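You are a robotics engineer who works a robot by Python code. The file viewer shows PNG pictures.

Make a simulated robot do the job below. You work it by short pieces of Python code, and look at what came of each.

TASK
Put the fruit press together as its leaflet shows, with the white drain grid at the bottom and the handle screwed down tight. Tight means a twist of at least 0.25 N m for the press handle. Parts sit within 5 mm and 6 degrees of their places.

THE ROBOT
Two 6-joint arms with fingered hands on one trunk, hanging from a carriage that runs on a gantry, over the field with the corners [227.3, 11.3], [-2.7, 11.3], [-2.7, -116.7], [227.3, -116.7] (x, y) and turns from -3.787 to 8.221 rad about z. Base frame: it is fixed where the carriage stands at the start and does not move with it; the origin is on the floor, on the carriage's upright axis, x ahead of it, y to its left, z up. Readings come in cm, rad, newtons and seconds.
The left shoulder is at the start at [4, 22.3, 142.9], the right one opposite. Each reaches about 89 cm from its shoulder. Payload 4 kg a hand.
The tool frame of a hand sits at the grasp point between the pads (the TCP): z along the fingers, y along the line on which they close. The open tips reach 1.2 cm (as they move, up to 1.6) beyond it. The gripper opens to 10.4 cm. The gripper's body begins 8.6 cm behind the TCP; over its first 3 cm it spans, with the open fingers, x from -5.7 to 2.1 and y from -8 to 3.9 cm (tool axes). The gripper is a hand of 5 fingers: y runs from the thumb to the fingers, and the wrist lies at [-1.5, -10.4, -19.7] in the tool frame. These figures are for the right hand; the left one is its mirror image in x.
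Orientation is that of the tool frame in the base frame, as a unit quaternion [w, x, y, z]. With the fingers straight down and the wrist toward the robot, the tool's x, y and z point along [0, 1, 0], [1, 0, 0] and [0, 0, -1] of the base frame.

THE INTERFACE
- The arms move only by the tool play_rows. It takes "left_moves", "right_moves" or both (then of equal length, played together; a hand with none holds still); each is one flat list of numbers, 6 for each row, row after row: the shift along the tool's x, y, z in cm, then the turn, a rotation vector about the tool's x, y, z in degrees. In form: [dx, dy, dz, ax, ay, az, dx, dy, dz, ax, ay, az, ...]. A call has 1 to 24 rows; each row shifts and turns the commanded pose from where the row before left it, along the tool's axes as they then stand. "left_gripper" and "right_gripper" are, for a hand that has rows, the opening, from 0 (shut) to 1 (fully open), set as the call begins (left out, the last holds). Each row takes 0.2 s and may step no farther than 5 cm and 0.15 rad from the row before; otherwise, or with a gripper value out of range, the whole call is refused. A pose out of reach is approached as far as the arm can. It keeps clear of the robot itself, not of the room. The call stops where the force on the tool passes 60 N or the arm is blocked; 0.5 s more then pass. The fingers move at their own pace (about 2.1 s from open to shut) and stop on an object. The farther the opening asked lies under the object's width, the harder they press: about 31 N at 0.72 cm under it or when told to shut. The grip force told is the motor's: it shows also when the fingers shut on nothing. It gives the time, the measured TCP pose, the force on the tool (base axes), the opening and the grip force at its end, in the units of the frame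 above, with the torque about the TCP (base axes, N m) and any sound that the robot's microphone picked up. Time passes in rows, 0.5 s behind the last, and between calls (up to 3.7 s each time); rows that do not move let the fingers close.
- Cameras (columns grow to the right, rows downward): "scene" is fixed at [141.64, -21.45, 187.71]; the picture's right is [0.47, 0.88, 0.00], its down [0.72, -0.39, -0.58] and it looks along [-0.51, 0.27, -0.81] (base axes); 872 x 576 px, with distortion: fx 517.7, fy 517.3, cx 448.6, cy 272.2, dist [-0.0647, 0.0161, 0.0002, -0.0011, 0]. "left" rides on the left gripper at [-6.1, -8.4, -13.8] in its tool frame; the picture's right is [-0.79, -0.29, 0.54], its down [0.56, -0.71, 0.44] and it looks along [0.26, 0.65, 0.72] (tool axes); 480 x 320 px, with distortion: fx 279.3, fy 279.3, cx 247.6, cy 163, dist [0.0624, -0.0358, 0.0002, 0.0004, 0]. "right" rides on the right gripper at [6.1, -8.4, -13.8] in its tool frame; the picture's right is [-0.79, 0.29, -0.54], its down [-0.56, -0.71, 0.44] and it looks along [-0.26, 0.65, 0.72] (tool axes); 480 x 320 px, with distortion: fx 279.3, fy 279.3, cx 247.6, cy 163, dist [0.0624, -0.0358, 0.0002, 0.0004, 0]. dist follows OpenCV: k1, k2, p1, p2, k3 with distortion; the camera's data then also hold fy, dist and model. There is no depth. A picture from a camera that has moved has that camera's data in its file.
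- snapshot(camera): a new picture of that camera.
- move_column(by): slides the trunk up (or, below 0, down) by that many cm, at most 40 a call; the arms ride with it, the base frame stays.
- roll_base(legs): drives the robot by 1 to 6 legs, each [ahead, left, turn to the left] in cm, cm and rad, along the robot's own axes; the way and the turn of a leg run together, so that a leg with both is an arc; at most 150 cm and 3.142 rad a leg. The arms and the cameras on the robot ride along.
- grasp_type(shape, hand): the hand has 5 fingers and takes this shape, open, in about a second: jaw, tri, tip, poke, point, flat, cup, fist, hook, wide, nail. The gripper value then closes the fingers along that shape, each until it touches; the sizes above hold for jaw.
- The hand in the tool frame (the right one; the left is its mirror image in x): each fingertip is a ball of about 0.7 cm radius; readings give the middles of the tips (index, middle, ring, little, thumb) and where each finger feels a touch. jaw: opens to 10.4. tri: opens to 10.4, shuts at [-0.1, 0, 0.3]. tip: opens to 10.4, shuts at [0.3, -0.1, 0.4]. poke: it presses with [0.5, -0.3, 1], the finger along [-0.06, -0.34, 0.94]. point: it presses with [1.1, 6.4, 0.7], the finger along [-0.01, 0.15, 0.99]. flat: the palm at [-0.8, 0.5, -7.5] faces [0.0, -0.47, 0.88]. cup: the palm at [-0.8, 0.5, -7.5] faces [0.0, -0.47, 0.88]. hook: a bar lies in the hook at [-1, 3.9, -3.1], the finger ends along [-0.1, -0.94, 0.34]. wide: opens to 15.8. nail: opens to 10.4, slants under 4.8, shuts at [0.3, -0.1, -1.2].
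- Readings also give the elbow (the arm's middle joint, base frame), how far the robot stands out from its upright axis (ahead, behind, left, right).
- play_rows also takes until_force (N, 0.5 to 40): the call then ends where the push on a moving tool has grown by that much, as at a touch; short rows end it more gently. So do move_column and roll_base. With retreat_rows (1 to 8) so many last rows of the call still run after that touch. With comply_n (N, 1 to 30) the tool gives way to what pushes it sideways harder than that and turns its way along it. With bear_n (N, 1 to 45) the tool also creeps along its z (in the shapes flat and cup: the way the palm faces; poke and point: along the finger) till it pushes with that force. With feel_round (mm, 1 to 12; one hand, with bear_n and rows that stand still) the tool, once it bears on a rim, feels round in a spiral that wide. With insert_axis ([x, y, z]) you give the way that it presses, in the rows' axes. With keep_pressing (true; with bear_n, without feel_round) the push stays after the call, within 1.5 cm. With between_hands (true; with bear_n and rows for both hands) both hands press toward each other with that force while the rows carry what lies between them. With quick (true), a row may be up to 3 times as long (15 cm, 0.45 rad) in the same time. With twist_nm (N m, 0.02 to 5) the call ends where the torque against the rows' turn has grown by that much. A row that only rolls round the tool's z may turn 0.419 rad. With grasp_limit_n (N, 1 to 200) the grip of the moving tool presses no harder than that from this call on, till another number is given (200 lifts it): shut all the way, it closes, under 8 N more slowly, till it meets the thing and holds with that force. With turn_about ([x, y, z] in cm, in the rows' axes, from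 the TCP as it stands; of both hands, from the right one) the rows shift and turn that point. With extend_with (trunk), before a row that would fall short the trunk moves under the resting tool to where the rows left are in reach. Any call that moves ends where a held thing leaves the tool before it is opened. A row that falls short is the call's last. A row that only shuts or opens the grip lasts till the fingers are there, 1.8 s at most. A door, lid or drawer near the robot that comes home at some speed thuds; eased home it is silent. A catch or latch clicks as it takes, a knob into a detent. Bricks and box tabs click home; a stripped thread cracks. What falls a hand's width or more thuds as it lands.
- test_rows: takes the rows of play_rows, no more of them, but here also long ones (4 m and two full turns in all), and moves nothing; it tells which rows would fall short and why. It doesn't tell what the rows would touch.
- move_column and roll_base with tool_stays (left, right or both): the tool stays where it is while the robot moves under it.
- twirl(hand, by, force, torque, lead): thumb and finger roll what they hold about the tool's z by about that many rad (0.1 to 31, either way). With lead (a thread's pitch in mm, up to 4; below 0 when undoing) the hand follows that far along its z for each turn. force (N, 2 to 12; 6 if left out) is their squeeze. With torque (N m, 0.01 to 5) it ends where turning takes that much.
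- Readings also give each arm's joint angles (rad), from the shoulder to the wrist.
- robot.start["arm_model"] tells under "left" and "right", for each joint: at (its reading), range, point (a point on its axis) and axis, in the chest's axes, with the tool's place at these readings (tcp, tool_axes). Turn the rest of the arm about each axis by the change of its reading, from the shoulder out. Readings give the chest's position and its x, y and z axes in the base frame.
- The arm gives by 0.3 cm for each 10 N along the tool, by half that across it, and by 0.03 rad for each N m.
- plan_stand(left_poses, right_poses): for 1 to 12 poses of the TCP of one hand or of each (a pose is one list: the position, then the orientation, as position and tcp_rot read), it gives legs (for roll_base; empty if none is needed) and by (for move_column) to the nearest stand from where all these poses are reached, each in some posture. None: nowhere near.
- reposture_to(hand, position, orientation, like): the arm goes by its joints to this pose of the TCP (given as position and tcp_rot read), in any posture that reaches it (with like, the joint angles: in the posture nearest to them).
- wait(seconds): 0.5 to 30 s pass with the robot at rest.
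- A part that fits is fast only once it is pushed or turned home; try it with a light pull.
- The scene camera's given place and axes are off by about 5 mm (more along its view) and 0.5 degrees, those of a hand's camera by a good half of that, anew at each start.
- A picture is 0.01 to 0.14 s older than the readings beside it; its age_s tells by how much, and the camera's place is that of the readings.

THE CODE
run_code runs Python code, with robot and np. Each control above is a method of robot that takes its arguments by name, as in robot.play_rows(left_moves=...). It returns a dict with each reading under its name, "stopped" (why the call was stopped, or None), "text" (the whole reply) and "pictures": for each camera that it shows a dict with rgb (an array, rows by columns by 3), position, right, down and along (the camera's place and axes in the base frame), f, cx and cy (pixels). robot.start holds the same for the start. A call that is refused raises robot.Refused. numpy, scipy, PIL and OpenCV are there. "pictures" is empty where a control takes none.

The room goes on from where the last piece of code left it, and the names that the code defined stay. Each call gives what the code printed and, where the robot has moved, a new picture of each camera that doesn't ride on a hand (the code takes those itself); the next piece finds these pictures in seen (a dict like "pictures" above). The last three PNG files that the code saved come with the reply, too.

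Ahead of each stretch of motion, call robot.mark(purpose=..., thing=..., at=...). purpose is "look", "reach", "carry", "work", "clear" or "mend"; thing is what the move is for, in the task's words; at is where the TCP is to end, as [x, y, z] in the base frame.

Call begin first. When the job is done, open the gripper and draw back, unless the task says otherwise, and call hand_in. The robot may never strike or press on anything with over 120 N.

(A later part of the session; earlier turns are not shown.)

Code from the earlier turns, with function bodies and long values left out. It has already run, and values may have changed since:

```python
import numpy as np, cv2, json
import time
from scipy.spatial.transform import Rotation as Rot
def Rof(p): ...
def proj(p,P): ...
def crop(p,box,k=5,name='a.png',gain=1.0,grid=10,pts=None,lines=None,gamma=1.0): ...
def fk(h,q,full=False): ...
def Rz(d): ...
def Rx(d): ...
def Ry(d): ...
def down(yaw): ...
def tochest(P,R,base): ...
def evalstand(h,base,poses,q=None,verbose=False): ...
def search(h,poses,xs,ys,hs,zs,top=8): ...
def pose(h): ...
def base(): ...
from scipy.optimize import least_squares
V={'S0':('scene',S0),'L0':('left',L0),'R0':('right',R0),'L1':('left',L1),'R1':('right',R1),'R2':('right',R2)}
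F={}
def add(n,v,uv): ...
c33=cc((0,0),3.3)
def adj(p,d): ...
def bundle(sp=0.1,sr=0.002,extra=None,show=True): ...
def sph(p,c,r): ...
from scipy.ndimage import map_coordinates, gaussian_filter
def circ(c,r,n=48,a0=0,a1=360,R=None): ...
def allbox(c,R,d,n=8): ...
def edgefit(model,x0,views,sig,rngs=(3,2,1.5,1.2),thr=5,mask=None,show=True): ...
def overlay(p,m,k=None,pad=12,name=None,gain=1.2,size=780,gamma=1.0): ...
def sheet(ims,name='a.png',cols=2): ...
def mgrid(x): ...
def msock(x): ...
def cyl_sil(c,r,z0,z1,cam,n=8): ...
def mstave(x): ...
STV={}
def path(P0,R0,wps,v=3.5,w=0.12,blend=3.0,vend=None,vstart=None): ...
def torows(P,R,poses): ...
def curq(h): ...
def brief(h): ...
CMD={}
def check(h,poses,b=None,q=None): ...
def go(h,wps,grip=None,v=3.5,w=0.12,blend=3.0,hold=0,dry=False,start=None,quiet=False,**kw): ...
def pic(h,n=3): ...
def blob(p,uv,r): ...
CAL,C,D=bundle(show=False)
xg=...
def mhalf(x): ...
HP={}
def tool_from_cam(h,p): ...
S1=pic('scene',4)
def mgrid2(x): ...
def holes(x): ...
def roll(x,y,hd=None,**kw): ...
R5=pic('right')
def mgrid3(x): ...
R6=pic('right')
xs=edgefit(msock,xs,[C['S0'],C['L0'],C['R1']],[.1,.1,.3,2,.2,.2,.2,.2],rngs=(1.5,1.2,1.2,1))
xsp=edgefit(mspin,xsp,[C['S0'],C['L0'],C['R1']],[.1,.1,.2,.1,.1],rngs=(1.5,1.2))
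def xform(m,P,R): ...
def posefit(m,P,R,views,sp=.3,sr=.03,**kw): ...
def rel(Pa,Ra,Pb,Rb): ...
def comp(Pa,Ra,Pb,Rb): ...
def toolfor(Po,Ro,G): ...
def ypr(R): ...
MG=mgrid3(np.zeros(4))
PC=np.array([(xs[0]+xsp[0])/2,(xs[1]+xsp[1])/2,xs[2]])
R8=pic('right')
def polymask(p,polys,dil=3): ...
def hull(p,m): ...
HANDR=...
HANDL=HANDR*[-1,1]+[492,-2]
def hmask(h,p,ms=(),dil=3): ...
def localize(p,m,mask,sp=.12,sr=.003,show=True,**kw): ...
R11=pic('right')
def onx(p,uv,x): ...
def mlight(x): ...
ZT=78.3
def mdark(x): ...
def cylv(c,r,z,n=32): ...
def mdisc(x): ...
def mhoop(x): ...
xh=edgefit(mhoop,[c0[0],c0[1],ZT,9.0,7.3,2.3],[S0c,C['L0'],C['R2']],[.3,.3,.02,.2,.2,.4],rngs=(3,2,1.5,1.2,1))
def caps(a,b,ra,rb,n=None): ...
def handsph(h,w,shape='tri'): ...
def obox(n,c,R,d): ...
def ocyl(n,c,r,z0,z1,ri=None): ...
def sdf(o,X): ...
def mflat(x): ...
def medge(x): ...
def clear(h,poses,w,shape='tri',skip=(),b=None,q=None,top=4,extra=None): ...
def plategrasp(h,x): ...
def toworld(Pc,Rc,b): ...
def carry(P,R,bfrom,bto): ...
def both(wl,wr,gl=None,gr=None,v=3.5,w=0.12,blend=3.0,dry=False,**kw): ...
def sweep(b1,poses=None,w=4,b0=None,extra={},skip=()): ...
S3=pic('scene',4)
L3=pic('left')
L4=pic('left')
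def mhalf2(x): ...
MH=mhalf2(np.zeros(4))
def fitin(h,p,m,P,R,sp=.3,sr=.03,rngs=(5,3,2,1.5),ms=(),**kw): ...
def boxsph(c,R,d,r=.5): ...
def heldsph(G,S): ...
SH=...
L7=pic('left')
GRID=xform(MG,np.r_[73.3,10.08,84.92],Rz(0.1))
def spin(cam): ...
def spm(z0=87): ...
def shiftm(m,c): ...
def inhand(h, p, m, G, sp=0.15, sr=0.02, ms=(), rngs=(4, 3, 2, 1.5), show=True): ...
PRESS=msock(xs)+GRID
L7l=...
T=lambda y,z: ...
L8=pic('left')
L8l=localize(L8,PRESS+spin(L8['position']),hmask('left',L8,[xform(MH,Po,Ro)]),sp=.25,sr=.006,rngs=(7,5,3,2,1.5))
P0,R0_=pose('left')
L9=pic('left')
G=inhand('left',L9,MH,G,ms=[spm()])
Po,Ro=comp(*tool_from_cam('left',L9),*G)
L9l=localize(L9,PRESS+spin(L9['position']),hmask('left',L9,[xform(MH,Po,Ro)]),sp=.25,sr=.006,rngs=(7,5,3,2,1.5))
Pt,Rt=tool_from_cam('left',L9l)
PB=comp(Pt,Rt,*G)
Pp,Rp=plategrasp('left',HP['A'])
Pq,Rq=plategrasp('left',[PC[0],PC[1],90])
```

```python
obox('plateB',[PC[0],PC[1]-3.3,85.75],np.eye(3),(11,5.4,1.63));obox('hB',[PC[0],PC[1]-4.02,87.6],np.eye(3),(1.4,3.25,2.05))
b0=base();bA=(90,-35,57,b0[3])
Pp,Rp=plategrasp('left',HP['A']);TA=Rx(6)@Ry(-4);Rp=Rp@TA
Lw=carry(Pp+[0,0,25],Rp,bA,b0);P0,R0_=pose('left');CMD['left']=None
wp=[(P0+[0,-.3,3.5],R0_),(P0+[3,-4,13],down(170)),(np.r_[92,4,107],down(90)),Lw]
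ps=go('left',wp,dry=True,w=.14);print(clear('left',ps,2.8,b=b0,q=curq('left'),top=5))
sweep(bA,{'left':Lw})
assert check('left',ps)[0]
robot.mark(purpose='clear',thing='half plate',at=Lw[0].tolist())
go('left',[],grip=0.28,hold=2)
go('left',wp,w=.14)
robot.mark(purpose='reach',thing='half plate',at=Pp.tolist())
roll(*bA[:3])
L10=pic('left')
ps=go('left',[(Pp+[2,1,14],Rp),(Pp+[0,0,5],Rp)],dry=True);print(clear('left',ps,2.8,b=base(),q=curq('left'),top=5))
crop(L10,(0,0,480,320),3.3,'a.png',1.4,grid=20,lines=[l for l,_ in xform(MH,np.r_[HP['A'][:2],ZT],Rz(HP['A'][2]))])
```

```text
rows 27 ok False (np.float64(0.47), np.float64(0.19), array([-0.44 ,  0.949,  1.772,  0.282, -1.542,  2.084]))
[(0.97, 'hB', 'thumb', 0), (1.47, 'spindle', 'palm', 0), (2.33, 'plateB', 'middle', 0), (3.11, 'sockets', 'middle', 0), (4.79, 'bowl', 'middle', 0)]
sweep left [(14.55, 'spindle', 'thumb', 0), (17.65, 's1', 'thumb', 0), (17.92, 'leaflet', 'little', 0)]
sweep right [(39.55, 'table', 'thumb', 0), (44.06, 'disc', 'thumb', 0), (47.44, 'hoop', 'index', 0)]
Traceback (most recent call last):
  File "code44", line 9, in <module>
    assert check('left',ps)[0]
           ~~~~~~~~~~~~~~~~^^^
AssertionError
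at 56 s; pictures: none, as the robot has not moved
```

```python
print(tochest(*Lw,b0)[0],tochest(P0,R0_,b0)[0])
for mid in((50,48,-38),(52,44,-36),(48,42,-40)):
    wp=[(P0+[0,-.3,3.5],R0_),(P0+[4,-2,14],down(172)),toworld(mid,down(25),b0),Lw]
    ps=go('left',wp,dry=True,w=.14);print(clear('left',ps,2.8,b=b0,q=curq('left'),top=4,skip=('hB','plateB','sockets','bowl')))
```

```text
[ 44.164  35.326 -36.54 ] [ 29.603  65.137 -54.73 ]
rows 27 ok False (np.float64(0.43), np.float64(0.11), array([-0.515,  1.1  ,  1.902,  0.409, -1.58 ,  2.184]))
[(1.44, 'spindle', 'palm', 0), (5.89, 'spout', 'middle', 0), (5.92, 'rim', 'middle', 0), (10.6, 'table', 'middle', 0)]
rows 27 ok False (np.float64(0.43), np.float64(0.11), array([-0.515,  1.1  ,  1.902,  0.409, -1.58 ,  2.184]))
[(1.44, 'spindle', 'palm', 0), (5.89, 'spout', 'middle', 0), (5.92, 'rim', 'middle', 0), (10.6, 'table', 'middle', 0)]
rows 27 ok False (np.float64(0.43), np.float64(0.11), array([-0.515,  1.1  ,  1.902,  0.409, -1.58 ,  2.184]))
[(1.44, 'spindle', 'palm', 0), (5.89, 'spout', 'middle', 0), (5.92, 'rim', 'middle', 0), (10.6, 'table', 'middle', 0)]
at 56 s; pictures: none, as the robot has not moved
```

```python
wp=[(P0+[0,-.4,3.2],R0_),(P0+[8,-2.5,8],down(176)),(P0+[19,0,16],down(145)),toworld((50,44,-37),down(0),b0),Lw]
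ps=go('left',wp,dry=True,w=.14,blend=2);cl_=clear('left',ps,2.8,b=b0,q=curq('left'),top=5);print(cl_)
assert check('left',ps)[0] and cl_[0][0]>.6
robot.mark(purpose='clear',thing='half plate',at=Lw[0].tolist())
go('left',[],grip=0.28,hold=2)
go('left',wp,w=.14,blend=2)
robot.mark(purpose='reach',thing='half plate',at=Pp.tolist())
roll(*bA[:3])
L10=pic('left')
ps=go('left',[(Pp+[2,1,14],Rp),(Pp+[0,0,5],Rp)],dry=True);print(clear('left',ps,2.8,b=base(),q=curq('left'),top=5))
crop(L10,(0,0,480,320),3.3,'a.png',1.4,grid=20,lines=[l for l,_ in xform(MH,np.r_[HP['A'][:2],ZT],Rz(HP['A'][2]))])
```

```text
rows 27 ok True (np.float64(0.21), np.float64(0.21), array([ 0.242,  0.653,  1.889,  1.23 , -1.777, -0.82 ]))
[(0.96, 'hB', 'thumb', 0), (1.5, 'spindle', 'palm', 0), (2.32, 'plateB', 'middle', 0), (3.1, 'sockets', 'middle', 0), (4.79, 'bowl', 'middle', 0)]
left t 57.8 P [73.19  5.82 88.02] yaw -179.5 z-axis [-0.018  0.024 -1.   ] F [-0.3, -0.9, 0.5] T [-0.03, 0.02, 0.02] w 3.05 g 0.0 stopped: None
    left_mean force: [-0.22, -0.18, 0.58]
    right_mean force: [-0.19, -0.07, 0.07]
    left joints allow a turn about the tool's z of: [1.571, -1.396]
left t 64.1 P [105.87  10.97 106.38] yaw 1.7 z-axis [-0.105 -0.068 -0.992] F [0.2, 0.2, -0.5] T [0.0, 0.01, -0.01] w 3.03 g 0.1 stopped: None
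    left joints allow a turn about the tool's z of: [0.349, -2.793]
base [ 90.95 -35.3   57.09 142.9 ] None []
rows 8 ok True (np.float64(0.23), np.float64(0.32), array([ 0.214,  0.405,  1.349,  0.936, -1.508, -1.314]))
[(1.94, 'rim', 'thumb', 7), (2.96, 'bowl', 'thumb', 7), (3.67, 's1', 'little', 7), (4.83, 'spindle', 'arm', 7), (5.13, 'sockets', 'thumb', 7)]
at 66 s; pictures: scene, a.png
```

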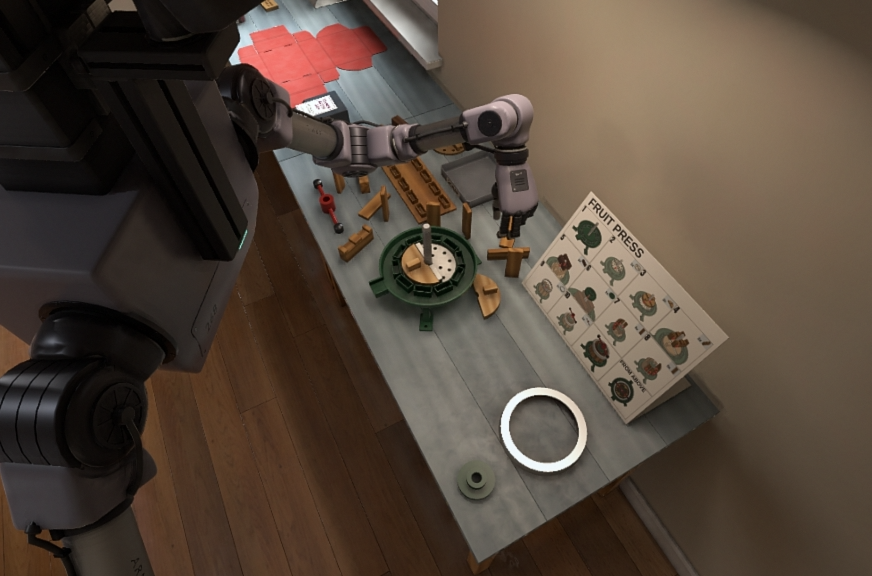

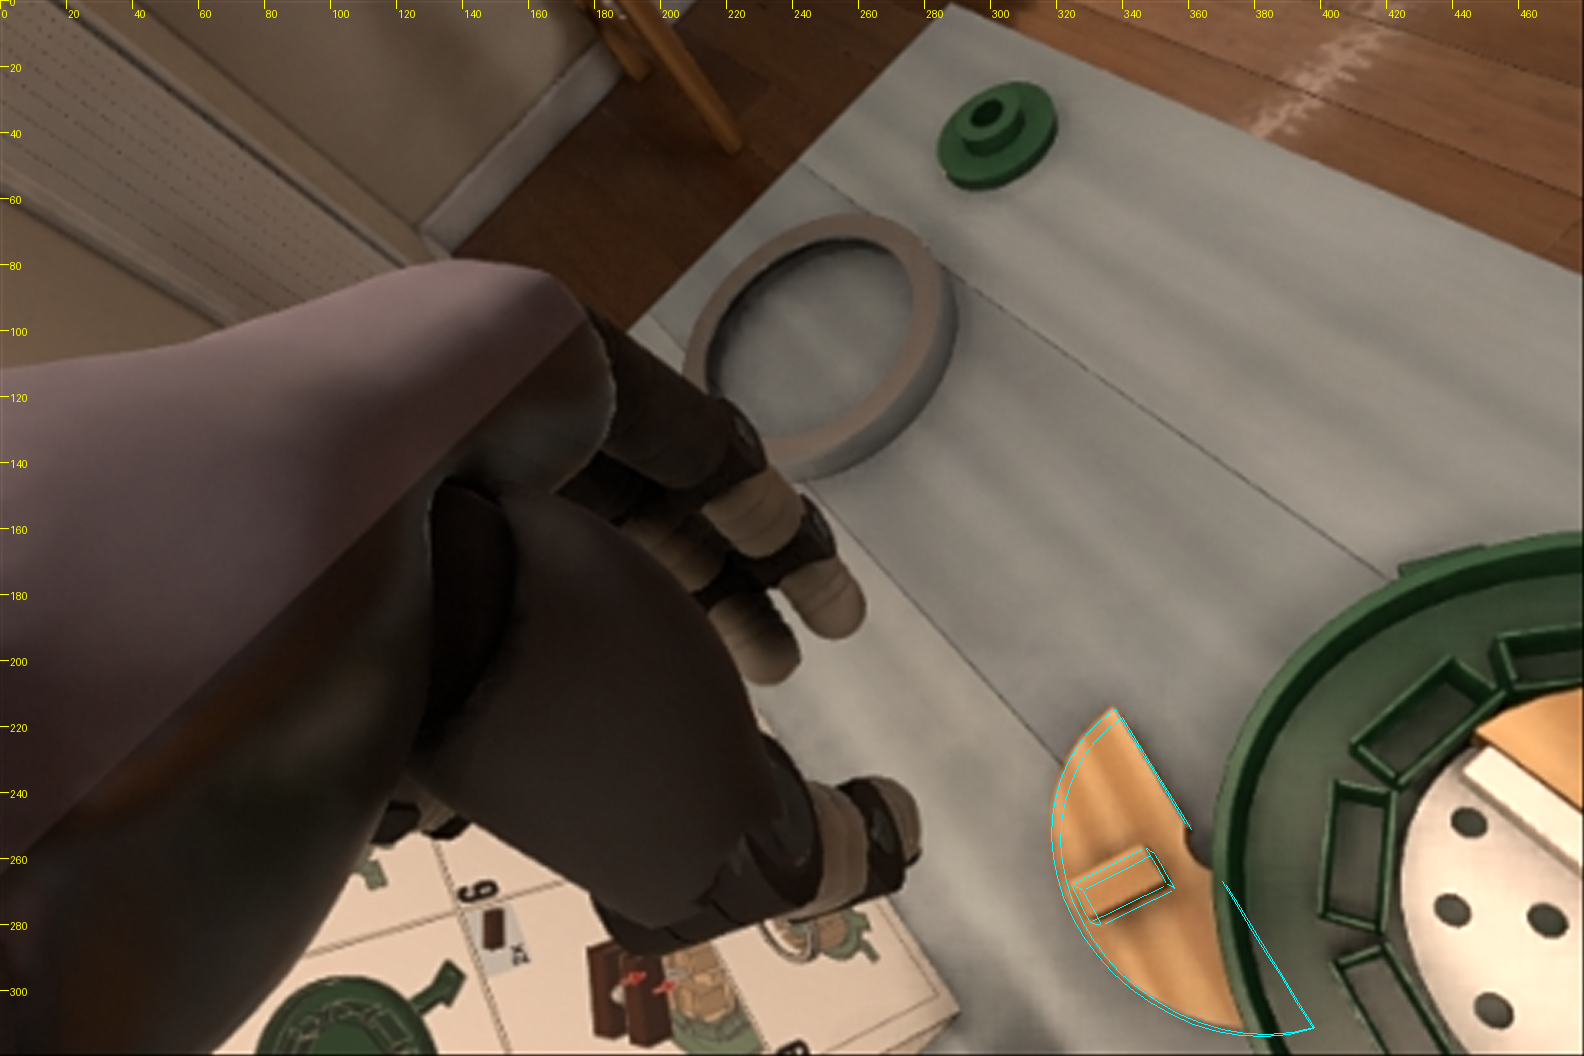

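```python
SK=('table','hB','plateB','sockets','bowl','rim')
b=base()
for bb in(b,(b[0],b[1],b[2],150),(b[0],b[1]+6,b[2],150),(b[0],b[1]+8,b[2],154),(80,-32,50,142.9),(72,-30,45,142.9),(72,-26,45,149)):
    pk=[(Pp+[0,0,8],Rp),(Pp+[0,0,4],Rp),(Pp,Rp)];pl=[(Pq+[0,0,5],Rq@TA),(Pq,Rq@TA)]
    print(bb,evalstand('left',bb,pk+pl)[0],clear('left',pk,2.8,b=bb,skip=SK,top=2),clear('left',pl,2.8,b=bb,skip=SK,top=2))
pts=fk('left',curq('left'),True)[2]@Rz(b[2]).T+[b[0],b[1],b[3]];print(pts)
S4=pic('scene',2)
crop(S4,(220,50,560,270),4.5,'a.png',1.2,grid=20,lines=[sph(S4,c[:3],c[3]) for c in caps(pts[2],pts[4],6,4.5,6)]+[sph(S4,c[:3]@pose('left')[1].T+pose('left')[0],c[3]) for c in handsph('left',3)[0][::2]])
```

```text
(90.95, -35.3, np.float64(57.08541947987254), 142.9) 0.4465121963067602 [(2.23, 'spindle', 'arm', 2), (2.26, 's1', 'palm', 2)] [(1.51, 'spindle', 'palm', 1), (9.07, 's2', 'little', 1)]
(90.95, -35.3, np.float64(57.08541947987254), 150) -1 [(2.26, 's1', 'palm', 2), (4.5, 'spindle', 'cam', 2)] [(1.51, 'spindle', 'palm', 1), (9.07, 's2', 'little', 1)]
(90.95, -29.299999999999997, np.float64(57.08541947987254), 150) 0.5831556467151056 [(2.26, 's1', 'palm', 2), (4.5, 'spindle', 'cam', 2)] [(1.51, 'spindle', 'palm', 1), (9.07, 's2', 'little', 1)]
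(90.95, -27.299999999999997, np.float64(57.08541947987254), 154) 0.4917433776679597 [(2.26, 's1', 'palm', 2), (4.5, 'spindle', 'cam', 2)] [(1.51, 'spindle', 'palm', 1), (9.07, 's2', 'little', 1)]
(80, -32, 50, 142.9) 0.4190612318271629 [(1.81, 'spindle', 'arm', 2), (2.26, 's1', 'palm', 2)] [(1.51, 'spindle', 'palm', 1), (9.07, 's2', 'little', 1)]
(72, -30, 45, 142.9) 0.37302654258590096 [(2.26, 's1', 'palm', 2), (2.35, 'spindle', 'arm', 2)] [(1.51, 'spindle', 'palm', 1), (9.07, 's2', 'little', 1)]
(72, -26, 45, 149) 0.4786990072786099 [(2.26, 's1', 'palm', 2), (4.5, 'spindle', 'cam', 2)] [(1.51, 'spindle', 'palm', 1), (9.07, 's2', 'little', 1)]
[[ 80.33  -23.661 142.9  ]
 [ 74.403 -19.825 142.9  ]
 [ 62.191  -0.461 117.029]
 [ 67.719   7.852 119.698]
 [ 77.98   25.794 126.986]
 [ 80.637  24.828 122.27 ]]
at 66 s; pictures: a.png
```

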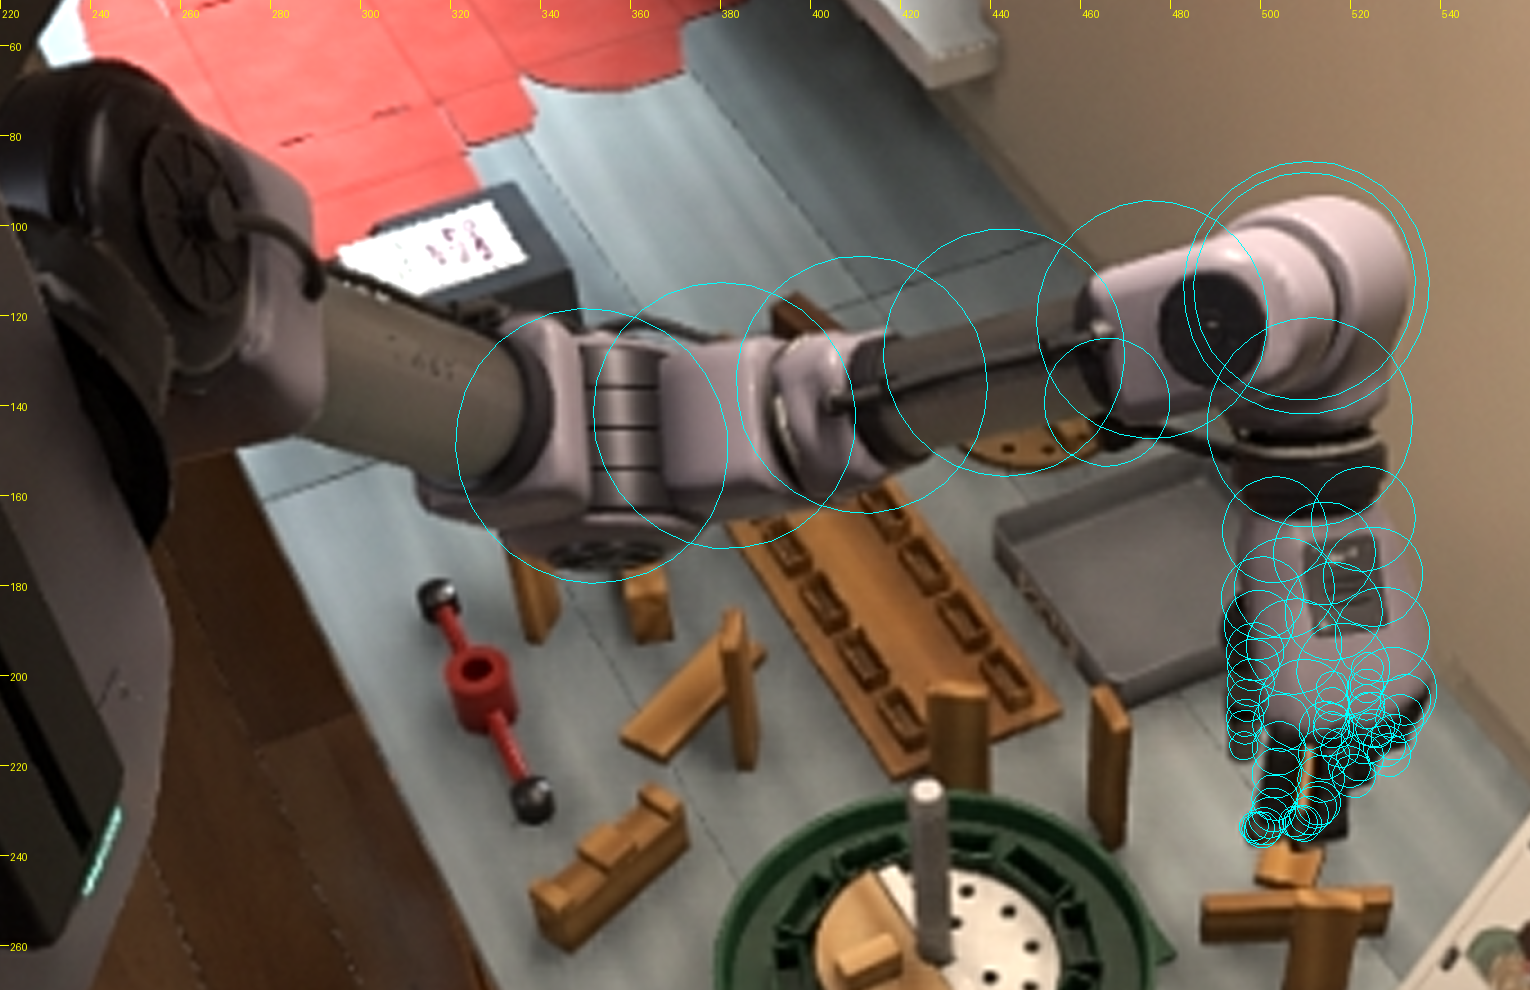

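```python
go('left',[(Pp+[2,1,14],Rp),(Pp+[0,0,4.5],Rp)],grip=0.31)
L11=pic('left');Po,Ro=fitin('left',L11,MH,np.r_[HP['A'][:2],ZT-.15],Rz(HP['A'][2]),sp=[.3,.3,.15],sr=[.004,.004,.05],rngs=(6,4,3,2,1.5),ms=[[(circ([*PC[:2],86],12.2),None)]]);print(Po,ypr(Ro),tool_from_cam('left',L11)[0])
crop(L11,(0,0,480,320),3.3,'a.png',1.4,grid=20,lines=[l for l,_ in xform(MH,Po,Ro)])
```

```text
left t 68.6 P [84.15 21.28 86.09] yaw -14.0 z-axis [-0.12  -0.041 -0.992] F [0.3, 0.5, 0.1] T [-0.03, -0.02, -0.02] w 3.28 g 0.1 stopped: None
    left joints allow a turn about the tool's z of: [1.222, -4.189]
n [38] med 0.13826257552591087 x [ 0.332 -0.093 -0.251  0.     0.001  0.   ]
[83.787 17.254 77.899] [76.11   0.013  0.07 ] [84.286 21.426 85.942]
at 69 s; pictures: scene, a.png
```

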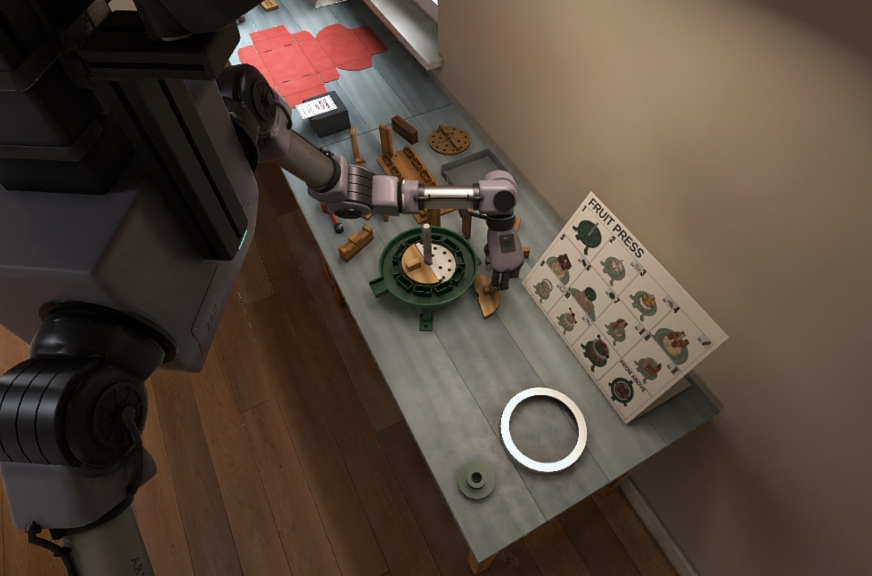

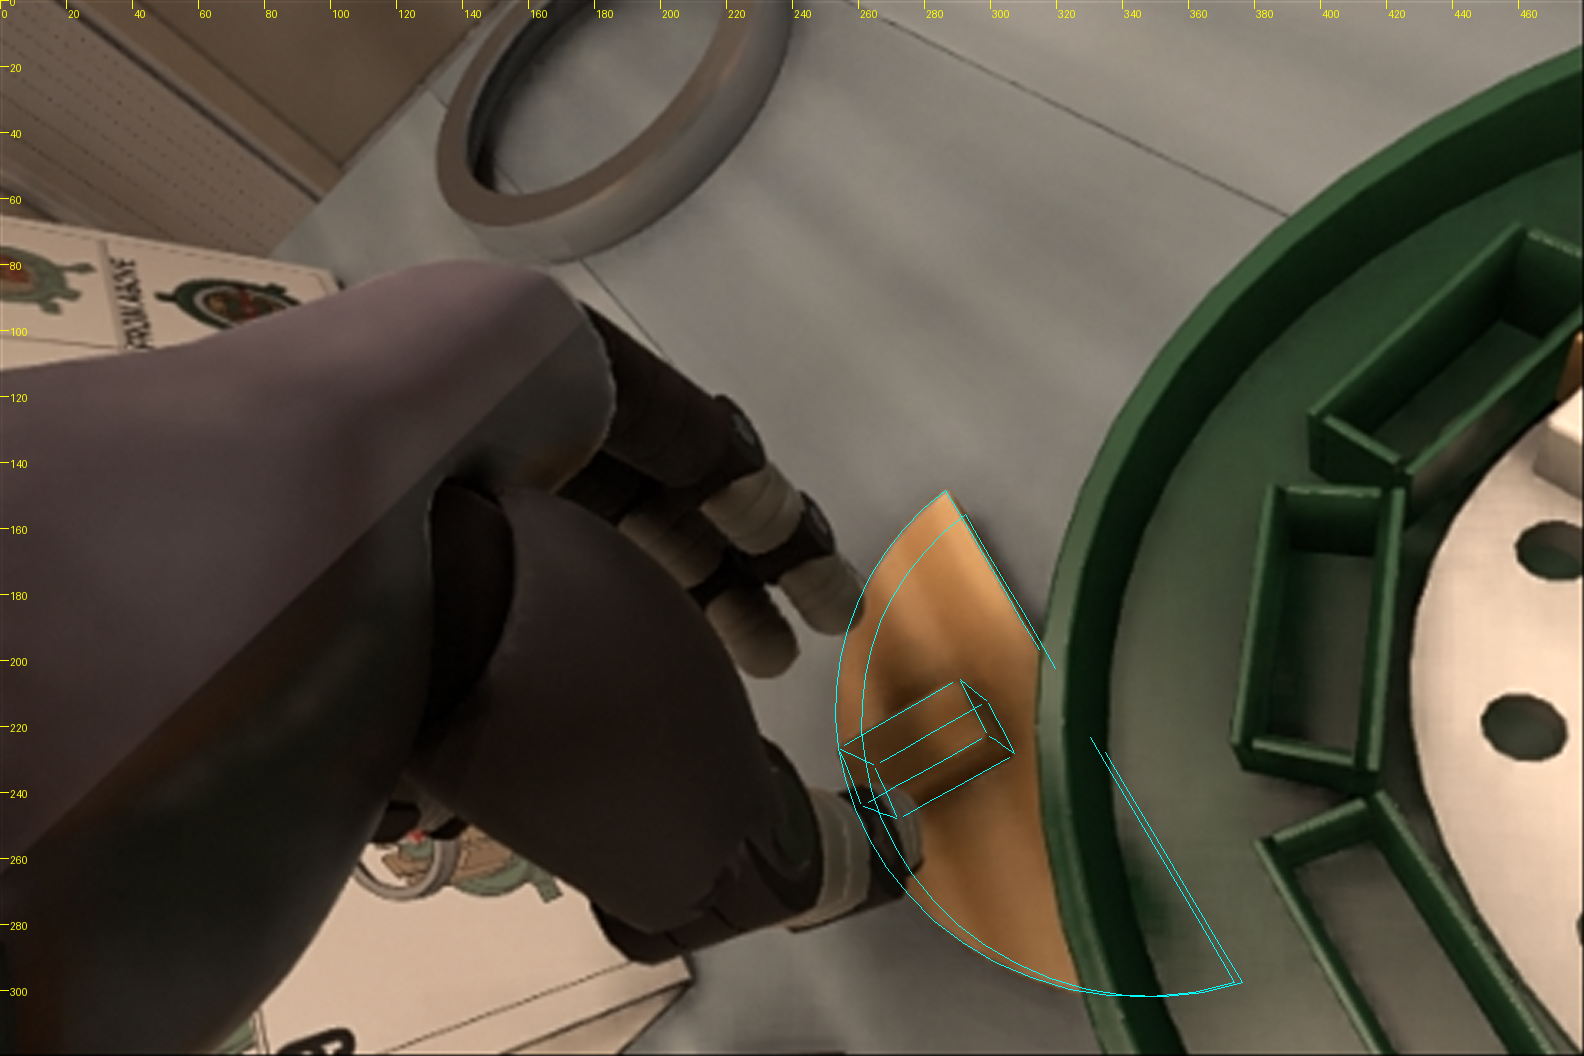

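```python
def holepix(p,P,R,mask):
    out={}
    for i,hc in enumerate(holes(np.zeros(4))):
        c=P+R@hc;u=proj(p,circ(c,.55,8,R=R));H,W=p['rgb'].shape[:2]
        if u.min()<3 or u[:,0].max()>W-4 or u[:,1].max()>H-4:continue
        if mask[u[:,1].round().astype(int),u[:,0].round().astype(int)].any():continue
        rp=np.linalg.norm(u-u.mean(0),axis=1).mean()
        if rp<3.5:
            uv=blob(p,proj(p,c)[0],rp+1);
            if np.linalg.norm(uv-proj(p,c)[0])<1.2:out[i]=uv
            continue
        x=edgefit(lambda x:[(circ(c+R@[x[0],x[1],0],x[2],16,R=R),None)],[0,0,.47],[p],[.1,.1,.02],rngs=(2.5,1.5),show=False)
        if np.hypot(x[0],x[1])<.12 and abs(x[2]-.47)<.05:out[i]=proj(p,c+R@[x[0],x[1],0])[0]
    return out
def ribm(P,R):return [xform(allbox([s*3.77,0,.8],np.eye(3),(4.7,1.1,1.6)),P,R) for s in(-1,1)]
GV={}   # view -> (camera, raw picture, grid place, {hole:uv})
def addgrid(name,h,p,place,P,R,occ=(),poly=()):
    mk=polymask(p,([HANDR] if h=='right' else [HANDL] if h=='left' else [])+[hull(p,m) for m in occ]+list(poly),1)
    P2,R2_=posefit(MG,P,R,[dict(p,mask=mk)],.3,.01,rngs=(7,5,3,2,1.5) if h!='scene' else (1.5,1),show=False)
    mk|=polymask(p,[hull(p,m) for m in ribm(P2,R2_)],0)
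    hp=holepix(p,P2,R2_,mk);GV[name]=(h,p['raw'],place,hp);print(name,len(hp),P2)
g2=(np.array([106.35,3.25,78.95]),Rz(-16.6));g3=(np.array([73.3,10.08,84.92]),Rz(.1))
addgrid('S1','scene',S1,2,*g2,poly=[[(430,340),(490,340),(487,380),(477,392),(460,393),(440,382)]])
addgrid('R5','right',R5,2,*g2);addgrid('R6','right',R6,2,*g2)
addgrid('S3','scene',S3,3,*g3,occ=[spm()],poly=[[(440,235),(465,235),(457,260),(448,258)]])
hb=xform(MH,*PB)
addgrid('L7','left',L7,3,*g3,occ=[spm(),xform(MH,np.array([73.5,9.2,87.4]),Rz(270))])
addgrid('L8','left',L8,3,*g3,occ=[spm(),hb]);addgrid('L9','left',L9,3,*g3,occ=[spm(),hb])
addgrid('R11','right',R11,3,*g3,occ=[spm()])
addgrid('S4','scene',S4,3,*g3,occ=[spm(),hb])
addgrid('L3','left',L3,3,*g3,occ=[spm()]);addgrid('L10','left',L10,3,*g3,occ=[hb])
```

```text
S1 8 [106.402   3.336  79.045]
R5 12 [106.356   3.318  78.869]
R6 9 [106.287   3.169  78.959]
S3 9 [73.458 10.028 85.171]
L7 7 [73.211  9.821 85.053]
L8 7 [73.197  9.877 85.058]
L9 8 [73.23  10.021 84.902]
R11 7 [73.204 10.    84.968]
S4 4 [73.356 10.127 85.027]
L3 3 [73.576 10.173 85.557]
L10 4 [73.591 10.05  85.058]
at 69 s; pictures: none, as the robot has not moved
```

```python
for n,(h,raw,place,hp) in GV.items():
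    vn='S0' if h=='scene' else n
    if h!='scene':V[vn]=(h,raw)
    for i,uv in hp.items():
        if n=='S4' and 'S0' in F.get('g3_%d'%i,{}):continue
        add('g%d_%d'%(place,i),vn,uv)
SC=[np.r_[PC[:2],85.9]+Rz(36*k)@[7.877,0,0] for k in range(10)]
def addsock(vn,h,p,occ=(),rg=(7,5,3,2,1.5),poly=()):
    mk=polymask(p,([HANDR] if h=='right' else [HANDL] if h=='left' else [])+[hull(p,m) for m in list(occ)+[spm()]]+list(poly),2)
    q=localize(p,msock(xs),mk,sp=.3,sr=.004,rngs=rg,show=False);n=0
    if h!='scene' and vn not in V:V[vn]=(h,p['raw'])
    for k,c in enumerate(SC):
        u=proj(q,boxsph(c-[0,0,.5],Rz(36*k),(1.7,4.1,1),0)[:,:3]);H,W=p['rgb'].shape[:2]
        if u.min()<0 or u[:,0].max()>W-1 or u[:,1].max()>H-1:continue
        if mk[u[:,1].astype(int),u[:,0].astype(int)].mean()>.25:continue
        add('sk%d'%k,vn,proj(q,c)[0]);n+=1
    print(vn,n,q['position']-p['position'])
for vn,h in(('S0','scene'),('L0','left'),('R1','right')):addsock(vn,h,C[vn],rg=(2,1.5))
gd=lambda z:[(circ([*PC[:2],z],6.6),None)]
addsock('L7','left',L7,[gd(84.92),xform(MH,np.array([73.5,9.2,87.4]),Rz(270))]);addsock('L8','left',L8,[gd(84.92),hb]);addsock('L9','left',L9,[gd(84.92),hb])
addsock('L10','left',L10,[gd(84.92),hb]);addsock('L11','left',L11,[gd(84.92),hb]);addsock('R11','right',R11,[gd(84.92)])
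V['L4']=('left',L4['raw']);V['R8']=('right',R8['raw'])
add('spindle_top','L7',proj(L7l,xsp[:3])[0])
add('leaf_tl','L3',c33(801,51));add('leaf_bl','L3',c33(967,668));add('half2tip','L3',c33(1209,755));add('half1tip','L3',c33(952,965))
add('half2tip','L4',c33(986,536));add('half2tipb','L4',c33(1291,1041))
add('half1tip','L10',c33(1113,708));add('leaf_bl','L10',c33(958,1011));add('half1tip','L11',c33(946,490));add('leaf_bl','L11',c33(690,981))
for n,a in(('leaf_tl',(1198,146)),('st3_top',(160,315)),('st2_top',(451,305)),('rack_h',(73,332)),('flat1',(543,289)),('flat2',(605,292))):add(n,'R8',c33(*a))
for vn,p in(('S0',C['S0']),('L0',C['L0']),('L10',L10)):
    x=edgefit(lambda x:mhoop(np.r_[x[:2],xh[2:]])[:2],xh[:2],[dict(p,mask=hmask('left',p) if vn!='S0' else None)],[.5,.5],rngs=(4,3,2,1.5));add('hoop',vn,proj(p,[x[0],x[1],xh[2]+xh[5]])[0])
add('disc','S0',(430+370/8,360+937/8));add('disc','L10',c33(987,111))
def extra(x,D,C):
    r=[]
    for pl,z in(('g2_',79.07),('g3_',84.93)):
        zz=np.array([D[n][2] for n in D if n.startswith(pl)]);r+=list((zz-zz.mean())/.02)+[(zz.mean()-z)/.08]
    zz=np.array([D[n][2] for n in D if n.startswith('sk')]);r+=list((zz-zz.mean())/.03)
    r.append((np.mean([D[n][2] for n in D if n.startswith('gh')])-79.07)/.08)
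    return np.array(r)
t=time.time()
CAL2,C2,D2=bundle(sp=.1,sr=.002,extra=extra,show=False);print(time.time()-t,CAL2)
for v,(c,p) in V.items():
    if c=='scene':continue
    q=adj(p,CAL2[c]);e=[np.linalg.norm(proj(C2[v],D2[n])[0]-F[n][v]) for n in D2 if v in F[n]]
    print(v,C2[v]['position']-q['position'],Rot.from_matrix(Rof(C2[v]).T@Rof(q)).as_rotvec(),len(e),np.round(np.mean(e),2),np.round(max(e),2))
sk=np.array([D2[n] for n in D2 if n.startswith('sk')]);print(least_squares(lambda x:np.linalg.norm(sk[:,:2]-x[:2],axis=1)-x[2],[73,10,8]).x,sk[:,2].mean(),D2['spindle_top'],D2['hoop'],D2['disc'],D2['gh0'],D2['st_top'],D2['st5_top'])
```

```text
S0 9 [ 0.08  -0.137  0.137]
L0 5 [-0.098  0.133  0.002]
R1 8 [-0.034  0.277  0.159]
L7 2 [ 0.083  0.272 -0.046]
L8 2 [ 0.186 -0.597 -0.21 ]
L9 2 [ 0.111 -0.197 -0.411]
L10 2 [-0.237  0.124  1.355]
L11 1 [0.578 0.19  0.467]
R11 3 [0.435 0.298 0.043]
n [96] med 0.12368123424570475 x [119.453  13.714]
n [60] med 0.13470531929444415 x [119.462  13.63 ]
n [61] med 0.24421571656556665 x [119.466  13.567]
114.01368546485901 {'scene': array([ 0.26 ,  0.717,  0.405,  0.003,  0.001, -0.005]), 'left': array([-0.012,  0.174, -0.155, -0.008,  0.005, -0.   ]), 'right': array([ 0.032,  0.174, -0.568,  0.002,  0.002, -0.001])}
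L0 [ 0.003 -0.045  0.043] [-0.     0.001 -0.001] 35 0.25 0.74
R0 [0.004 0.058 0.036] [ 0.002 -0.001  0.001] 6 0.06 0.12
L1 [-0.079  0.013 -0.054] [-0.001  0.001 -0.001] 17 0.13 0.51
R1 [-0.02  -0.068  0.042] [ 0.    -0.    -0.002] 26 0.29 0.8
R2 [-0.001  0.022 -0.032] [-0.  0.  0.] 2 0.1 0.11
R3 [-0.094 -0.054 -0.032] [-0.001 -0.     0.001] 15 0.09 0.29
R5 [ 0.002 -0.059  0.054] [-0. -0. -0.] 11 0.04 0.06
R6 [ 0.064  0.066 -0.02 ] [ 0. -0.  0.] 9 0.04 0.06
L7 [0.078 0.115 0.04 ] [-0.    -0.    -0.001] 10 0.28 0.93
L8 [ 0.076  0.058 -0.042] [ 0.    -0.     0.001] 9 0.17 0.54
L9 [ 0.001 -0.046 -0.006] [-0.001 -0.001  0.   ] 10 0.29 1.14
R11 [ 0.043  0.043 -0.132] [-0.001 -0.001 -0.   ] 9 0.2 0.58
L3 [-0.118 -0.    -0.073] [ 0.003 -0.001  0.002] 7 0.53 1.3
L10 [ 0.031 -0.011  0.04 ] [-0.002 -0.     0.001] 10 0.31 0.95
L11 [-0.016 -0.046  0.078] [ 0.001 -0.    -0.001] 3 0.35 0.44
L4 [-0.053 -0.046 -0.03 ] [-0.  0.  0.] 2 0.07 0.11
R8 [0.067 0.028 0.114] [ 0.001 -0.001  0.   ] 6 0.27 0.45
[73.288  9.867  7.905] 85.92753853922333 [73.304  9.832 99.553] [119.568  13.571  80.238] [121.769  -3.965  80.561] [93.273  7.071 79.034] [81.86  29.279 88.954] [21.943 10.971 88.959]
at 69 s; pictures: none, as the robot has not moved
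```

```python
CAL,C,D=CAL2,C2,D2
def recal(p,h):
    q=adj(p['raw'],CAL[h]);q['raw']=p['raw'];q['pose']=p.get('pose');return q
for v in('L7','L8','L9','L10','L11','L3','L4'):C[v]['mask']=None
def wm(p,h,ms=()):return dict(p,mask=hmask(h,p,ms) if h!='scene' else polymask(p,[hull(p,m) for m in ms],1))
xs[:2]=73.29,9.86;PC=np.array([73.295,9.85,84.13])
hb=xform(MH,PB[0]+[-.07,-.13,0],Rz(270))
xs=edgefit(msock,xs,[C['S0'],C['L0'],C['R1'],wm(C['L7'],'left',[gd(84.92),spm(),hb]),wm(C['L10'],'left',[gd(84.92),hb]),wm(C['L11'],'left',[gd(84.92)]),wm(C['R11'],'right',[gd(84.92),spm()])],[.1,.1,.3,2,.2,.2,.2,.2],rngs=(2,1.5,1.2))
g3p=np.array([D[n] for n in D if n.startswith('g3_')]);g3i=[int(n[3:]) for n in D if n.startswith('g3_')]
f=least_squares(lambda x:(np.r_[x[:3]]+x[4]*holes([0,0,0,x[3]])[g3i]-g3p).ravel(),[73.3,10,84.9,0,1]);print('grid',f.x)
GRID=xform(MG,f.x[:3],Rz(f.x[3]));xsp=np.r_[D['spindle_top'],.68,.97];PC=np.array([xs[0],xs[1],84.13]);print(PC)
HP['B']=edgefit(mhalf,HP['B']+np.r_[0,-.1,np.zeros(9)],[C['S0'],C['L0'],C['R3'],wm(C['L4'],'left'),wm(C['L3'],'left')],[.5,.5,4,.1,.2,.1,.1,.3,.3,.2,.3],rngs=(3,2,1.5,1.2))
MH=mhalf2(np.zeros(4));S0c=C['S0'];ZT=78.28
for n in('s1','s2','s3'):STV[n]=edgefit(mstave,STV[n]+[0,-.1,0,0,0,0,0],[C[v] for v in('S0','L0','R1')]+([C['R8']] if n=='s3' else []),[.2,.2,8,.2,.15,.1,.2])
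L11=recal(L11,'left')
Po,Ro=fitin('left',L11,MH,np.r_[HP['A'][:2],ZT],Rz(HP['A'][2]),sp=[.3,.3,.15],sr=[.004,.004,.05],rngs=(6,4,3,2,1.5),ms=[[(circ([*PC[:2],86],12.2),None)]]);print(Po,ypr(Ro),tool_from_cam('left',L11)[0])
```

```text
n [295, 195, 289, 86, 77, 42, 90] med 0.28629326018725304 x [73.36   9.851 84.039 -0.03   7.891  1.744  4.178  1.886]
grid [73.42   9.934 84.987  0.091  1.002]
[73.36   9.851 84.13 ]
n [82, 84, 89, 62, 67] med 0.17854578112866804 x [103.485  24.668 226.41   78.142   1.661   6.554   0.713   2.431   5.661   1.48    2.105]
n [53, 48, 53] med 0.18096195055929087 x [81.915 29.327 57.55  78.252  3.441  1.073 10.692]
n [50, 54, 53] med 0.1884135244075809 x [64.424 25.724 -5.99  78.205  3.424  1.126 10.7  ]
n [40, 42, 48, 49] med 0.18862339525977107 x [58.974 18.701 55.27  78.191  3.463  1.101 10.802]
n [38] med 0.21797315333825656 x [ 0.129 -0.091 -0.286  0.003  0.003  0.004]
[83.583 17.257 77.994] [76.335 -0.103  0.197] [84.286 21.426 85.942]
at 69 s; pictures: none, as the robot has not moved
```

```python
def prep(p):
    if 'g2' not in p:
        a=gaussian_filter(p['rgb'].astype(np.float32),(0.4,0.4,0));m=gaussian_filter(a.mean(2),6)
        p['g2']=a*np.sqrt(90/(m+10))[...,None]**0.0*1.2
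    return p['g2']
xs=edgefit(msock,xs,[C['S0'],C['L0'],C['R1'],wm(C['L7'],'left',[gd(84.92),spm(),hb]),wm(C['L10'],'left',[gd(84.92),hb]),wm(C['L11'],'left',[gd(84.92)]),wm(C['R11'],'right',[gd(84.92),spm()])],[.1,.1,.3,2,.2,.2,.2,.2],rngs=(2,1.5,1.2))
HP['B']=edgefit(mhalf,HP['B'],[C['S0'],C['L0'],C['R3'],wm(C['L4'],'left'),wm(C['L3'],'left')],[.5,.5,4,.1,.2,.1,.1,.3,.3,.2,.3],rngs=(3,2,1.5,1.2))
MH=mhalf2(np.zeros(4))
for n in('s1','s2','s3'):STV[n]=edgefit(mstave,STV[n],[C[v] for v in('S0','L0','R1')]+([C['R8']] if n=='s3' else []),[.2,.2,8,.2,.15,.1,.2])
xg_=edgefit(mgrid,np.r_[97.76,4.35,79.05,xg[3:]],[C['S0'],C['L0'],C['R3']],[.1,.1,.05,3,.2,.2,.3,.3,.2,.4],rngs=(2,1.5,1.2))
Po,Ro=fitin('left',L11,MH,np.r_[HP['A'][:2],ZT],Rz(HP['A'][2]),sp=[.3,.3,.15],sr=[.004,.004,.05],rngs=(6,4,3,2,1.5),ms=[[(circ([*PC[:2],86],12.2),None)]]);print(Po,ypr(Ro),tool_from_cam('left',L11)[0])
```

```text
n [302, 199, 301, 88, 76, 49, 103] med 0.2978085071107769 x [73.36   9.853 83.956 -0.007  7.892  1.739  4.196  2.034]
n [83, 85, 87, 62, 67] med 0.169393133530893 x [103.493  24.674 226.412  78.107   1.698   6.551   0.729   2.437   5.676   1.48    2.129]
n [53, 48, 53] med 0.1639704240396611 x [81.921 29.329 57.222 78.17   3.465  1.065 10.792]
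n [50, 54, 53] med 0.18134299161001205 x [64.423 25.727 -5.978 78.141  3.429  1.143 10.801]
n [41, 42, 50, 51] med 0.18564462481184743 x [58.979 18.702 55.162 78.127  3.474  1.066 10.86 ]
n [146, 133, 120] med 0.14387364814019576 x [ 97.797   4.338  79.048 -16.11    6.58    1.101   1.434   6.123   1.102   1.579]
n [38] med 0.15098401969396885 x [ 0.113 -0.097 -0.309  0.002  0.002  0.003]
[83.567 17.25  77.971] [76.275 -0.067  0.134] [84.286 21.426 85.942]
at 69 s; pictures: none, as the robot has not moved
```

```python
def prep(p):
    if 'g' not in p:p['g']=np.sqrt(np.maximum(gaussian_filter(p['rgb'].astype(np.float32),(0.5,0.5,0)),0))*16
    return p['g']
xs=np.array([73.36,9.85,84.1,0,7.89,1.745,4.18,1.83]);PC=np.array([73.36,9.85,84.13])
HP['B'][3:]=[78.25,1.62,6.52,.70,2.43,5.65,1.43,2.05];MH=mhalf2(np.zeros(4))
L11c=dict(C['L11'])
Po,Ro=fitin('left',L11c,MH,np.r_[HP['A'][:2],ZT],Rz(HP['A'][2]),sp=[.3,.3,.05],sr=[.002,.002,.05],rngs=(6,4,3,2,1.5),ms=[[(circ([*PC[:2],86],12.2),None)]]);print(Po,ypr(Ro))
Po[2]=ZT-.05
CMD['left']=tool_from_cam('left',L11c);print(CMD['left'][0])
Pp=Po+Ro@[4.0,-.15,1.62+1.45];Rp=down(ypr(Ro)[0]-90)@TA
go('left',[(Pp,Rp)],v=1.5)
L12=pic('left');rimm=[[(circ([*PC[:2],86],12.2),None)]]
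Po2,Ro2=fitin('left',L12,MH,Po,Ro,sp=[.3,.3,.1],sr=[.003,.003,.05],ms=rimm);print(Po2,ypr(Ro2),rel(*tool_from_cam('left',L12),Po2+Ro2@[4,0,2.6],Ro2)[0])
assert np.linalg.norm((Po2-Po)[:2])<.5
go('left',[],grip=0,hold=4)
L13=pic('left');G=rel(*tool_from_cam('left',L12),Po2,Ro2);G=inhand('left',L13,MH,G,ms=rimm,sr=.01)
sheet([overlay(L12,xform(MH,Po2,Ro2),gain=1.5),overlay(L13,xform(MH,*comp(*tool_from_cam('left',L13),*G)),gain=1.5)])
Pq,Rq=toolfor(np.r_[PC[0],PC[1]+.8,87.6],Rz(90),G)
P0,R0_=CMD['left']
wp=[(P0+[0,0,1],R0_),(P0+[3.5,.5,2.2],R0_),(P0+[3.5,.5,10.5],R0_),(Pq+[3,2.5,2.5],Rq),(Pq,Rq)]
ps=go('left',wp,dry=True,blend=1.2,v=2.5);print(clear('left',ps,1.4,b=base(),q=curq('left'),extra=heldsph(G,SH),top=8))
```

```text
n [38] med 0.14674578092951474 x [ 0.07  -0.127 -0.018  0.001  0.001  0.007]
[83.524 17.221 78.262] [76.489 -0.022  0.05 ]
[84.279 21.393 86.028]
left t 69.9 P [84.65 20.97 81.24] yaw -13.4 z-axis [-0.112 -0.048 -0.993] F [0.8, -0.3, -0.1] T [-0.01, 0.05, -0.02] w 3.28 g 0.0 stopped: None
    left joints allow a turn about the tool's z of: [0.698, -3.665]
n [15] med 0.07452712297102093 x [-0.077  0.001  0.054  0.001 -0.     0.011]
[83.447 17.222 78.284] [77.093 -0.055  0.037] [-0.054 -0.425  0.366]
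left t 71.9 P [84.61 20.94 81.26] yaw -13.5 z-axis [-0.112 -0.048 -0.993] F [-0.7, -0.4, 1.2] T [-0.01, -0.07, -0.01] w 0.9 g 31.1 stopped: None
    left_mean force: [-0.15, -0.21, 0.31]
    left_touch: [[-0.68, 0.73, 0.4], [1.01, 0.75, 0.47], -, -, [-0.04, -0.94, 0.13]]
    right_mean force: [0.03, 0.12, -0.13]
    left joints allow a turn about the tool's z of: [0.698, -3.665]
n [11] med 0.06872112200991876 x [ 0.23   0.015 -0.01   0.     0.003  0.002]
rows 14 ok True (np.float64(0.39), np.float64(0.29), array([-0.317,  0.86 ,  1.816,  1.306, -1.116, -0.944]))
[(0.31, 'spindle', 'held', 13), (0.36, 'rim', 'held', 3), (0.62, 'bowl', 'held', 2), (1.06, 'table', 'held', 0), (1.71, 'sockets', 'held', 13), (2.44, 'plateB', 'held', 13), (3.41, 's1', 'palm', 0), (3.71, 'hB', 'held', 13)]
at 72 s; pictures: scene, a.png
```

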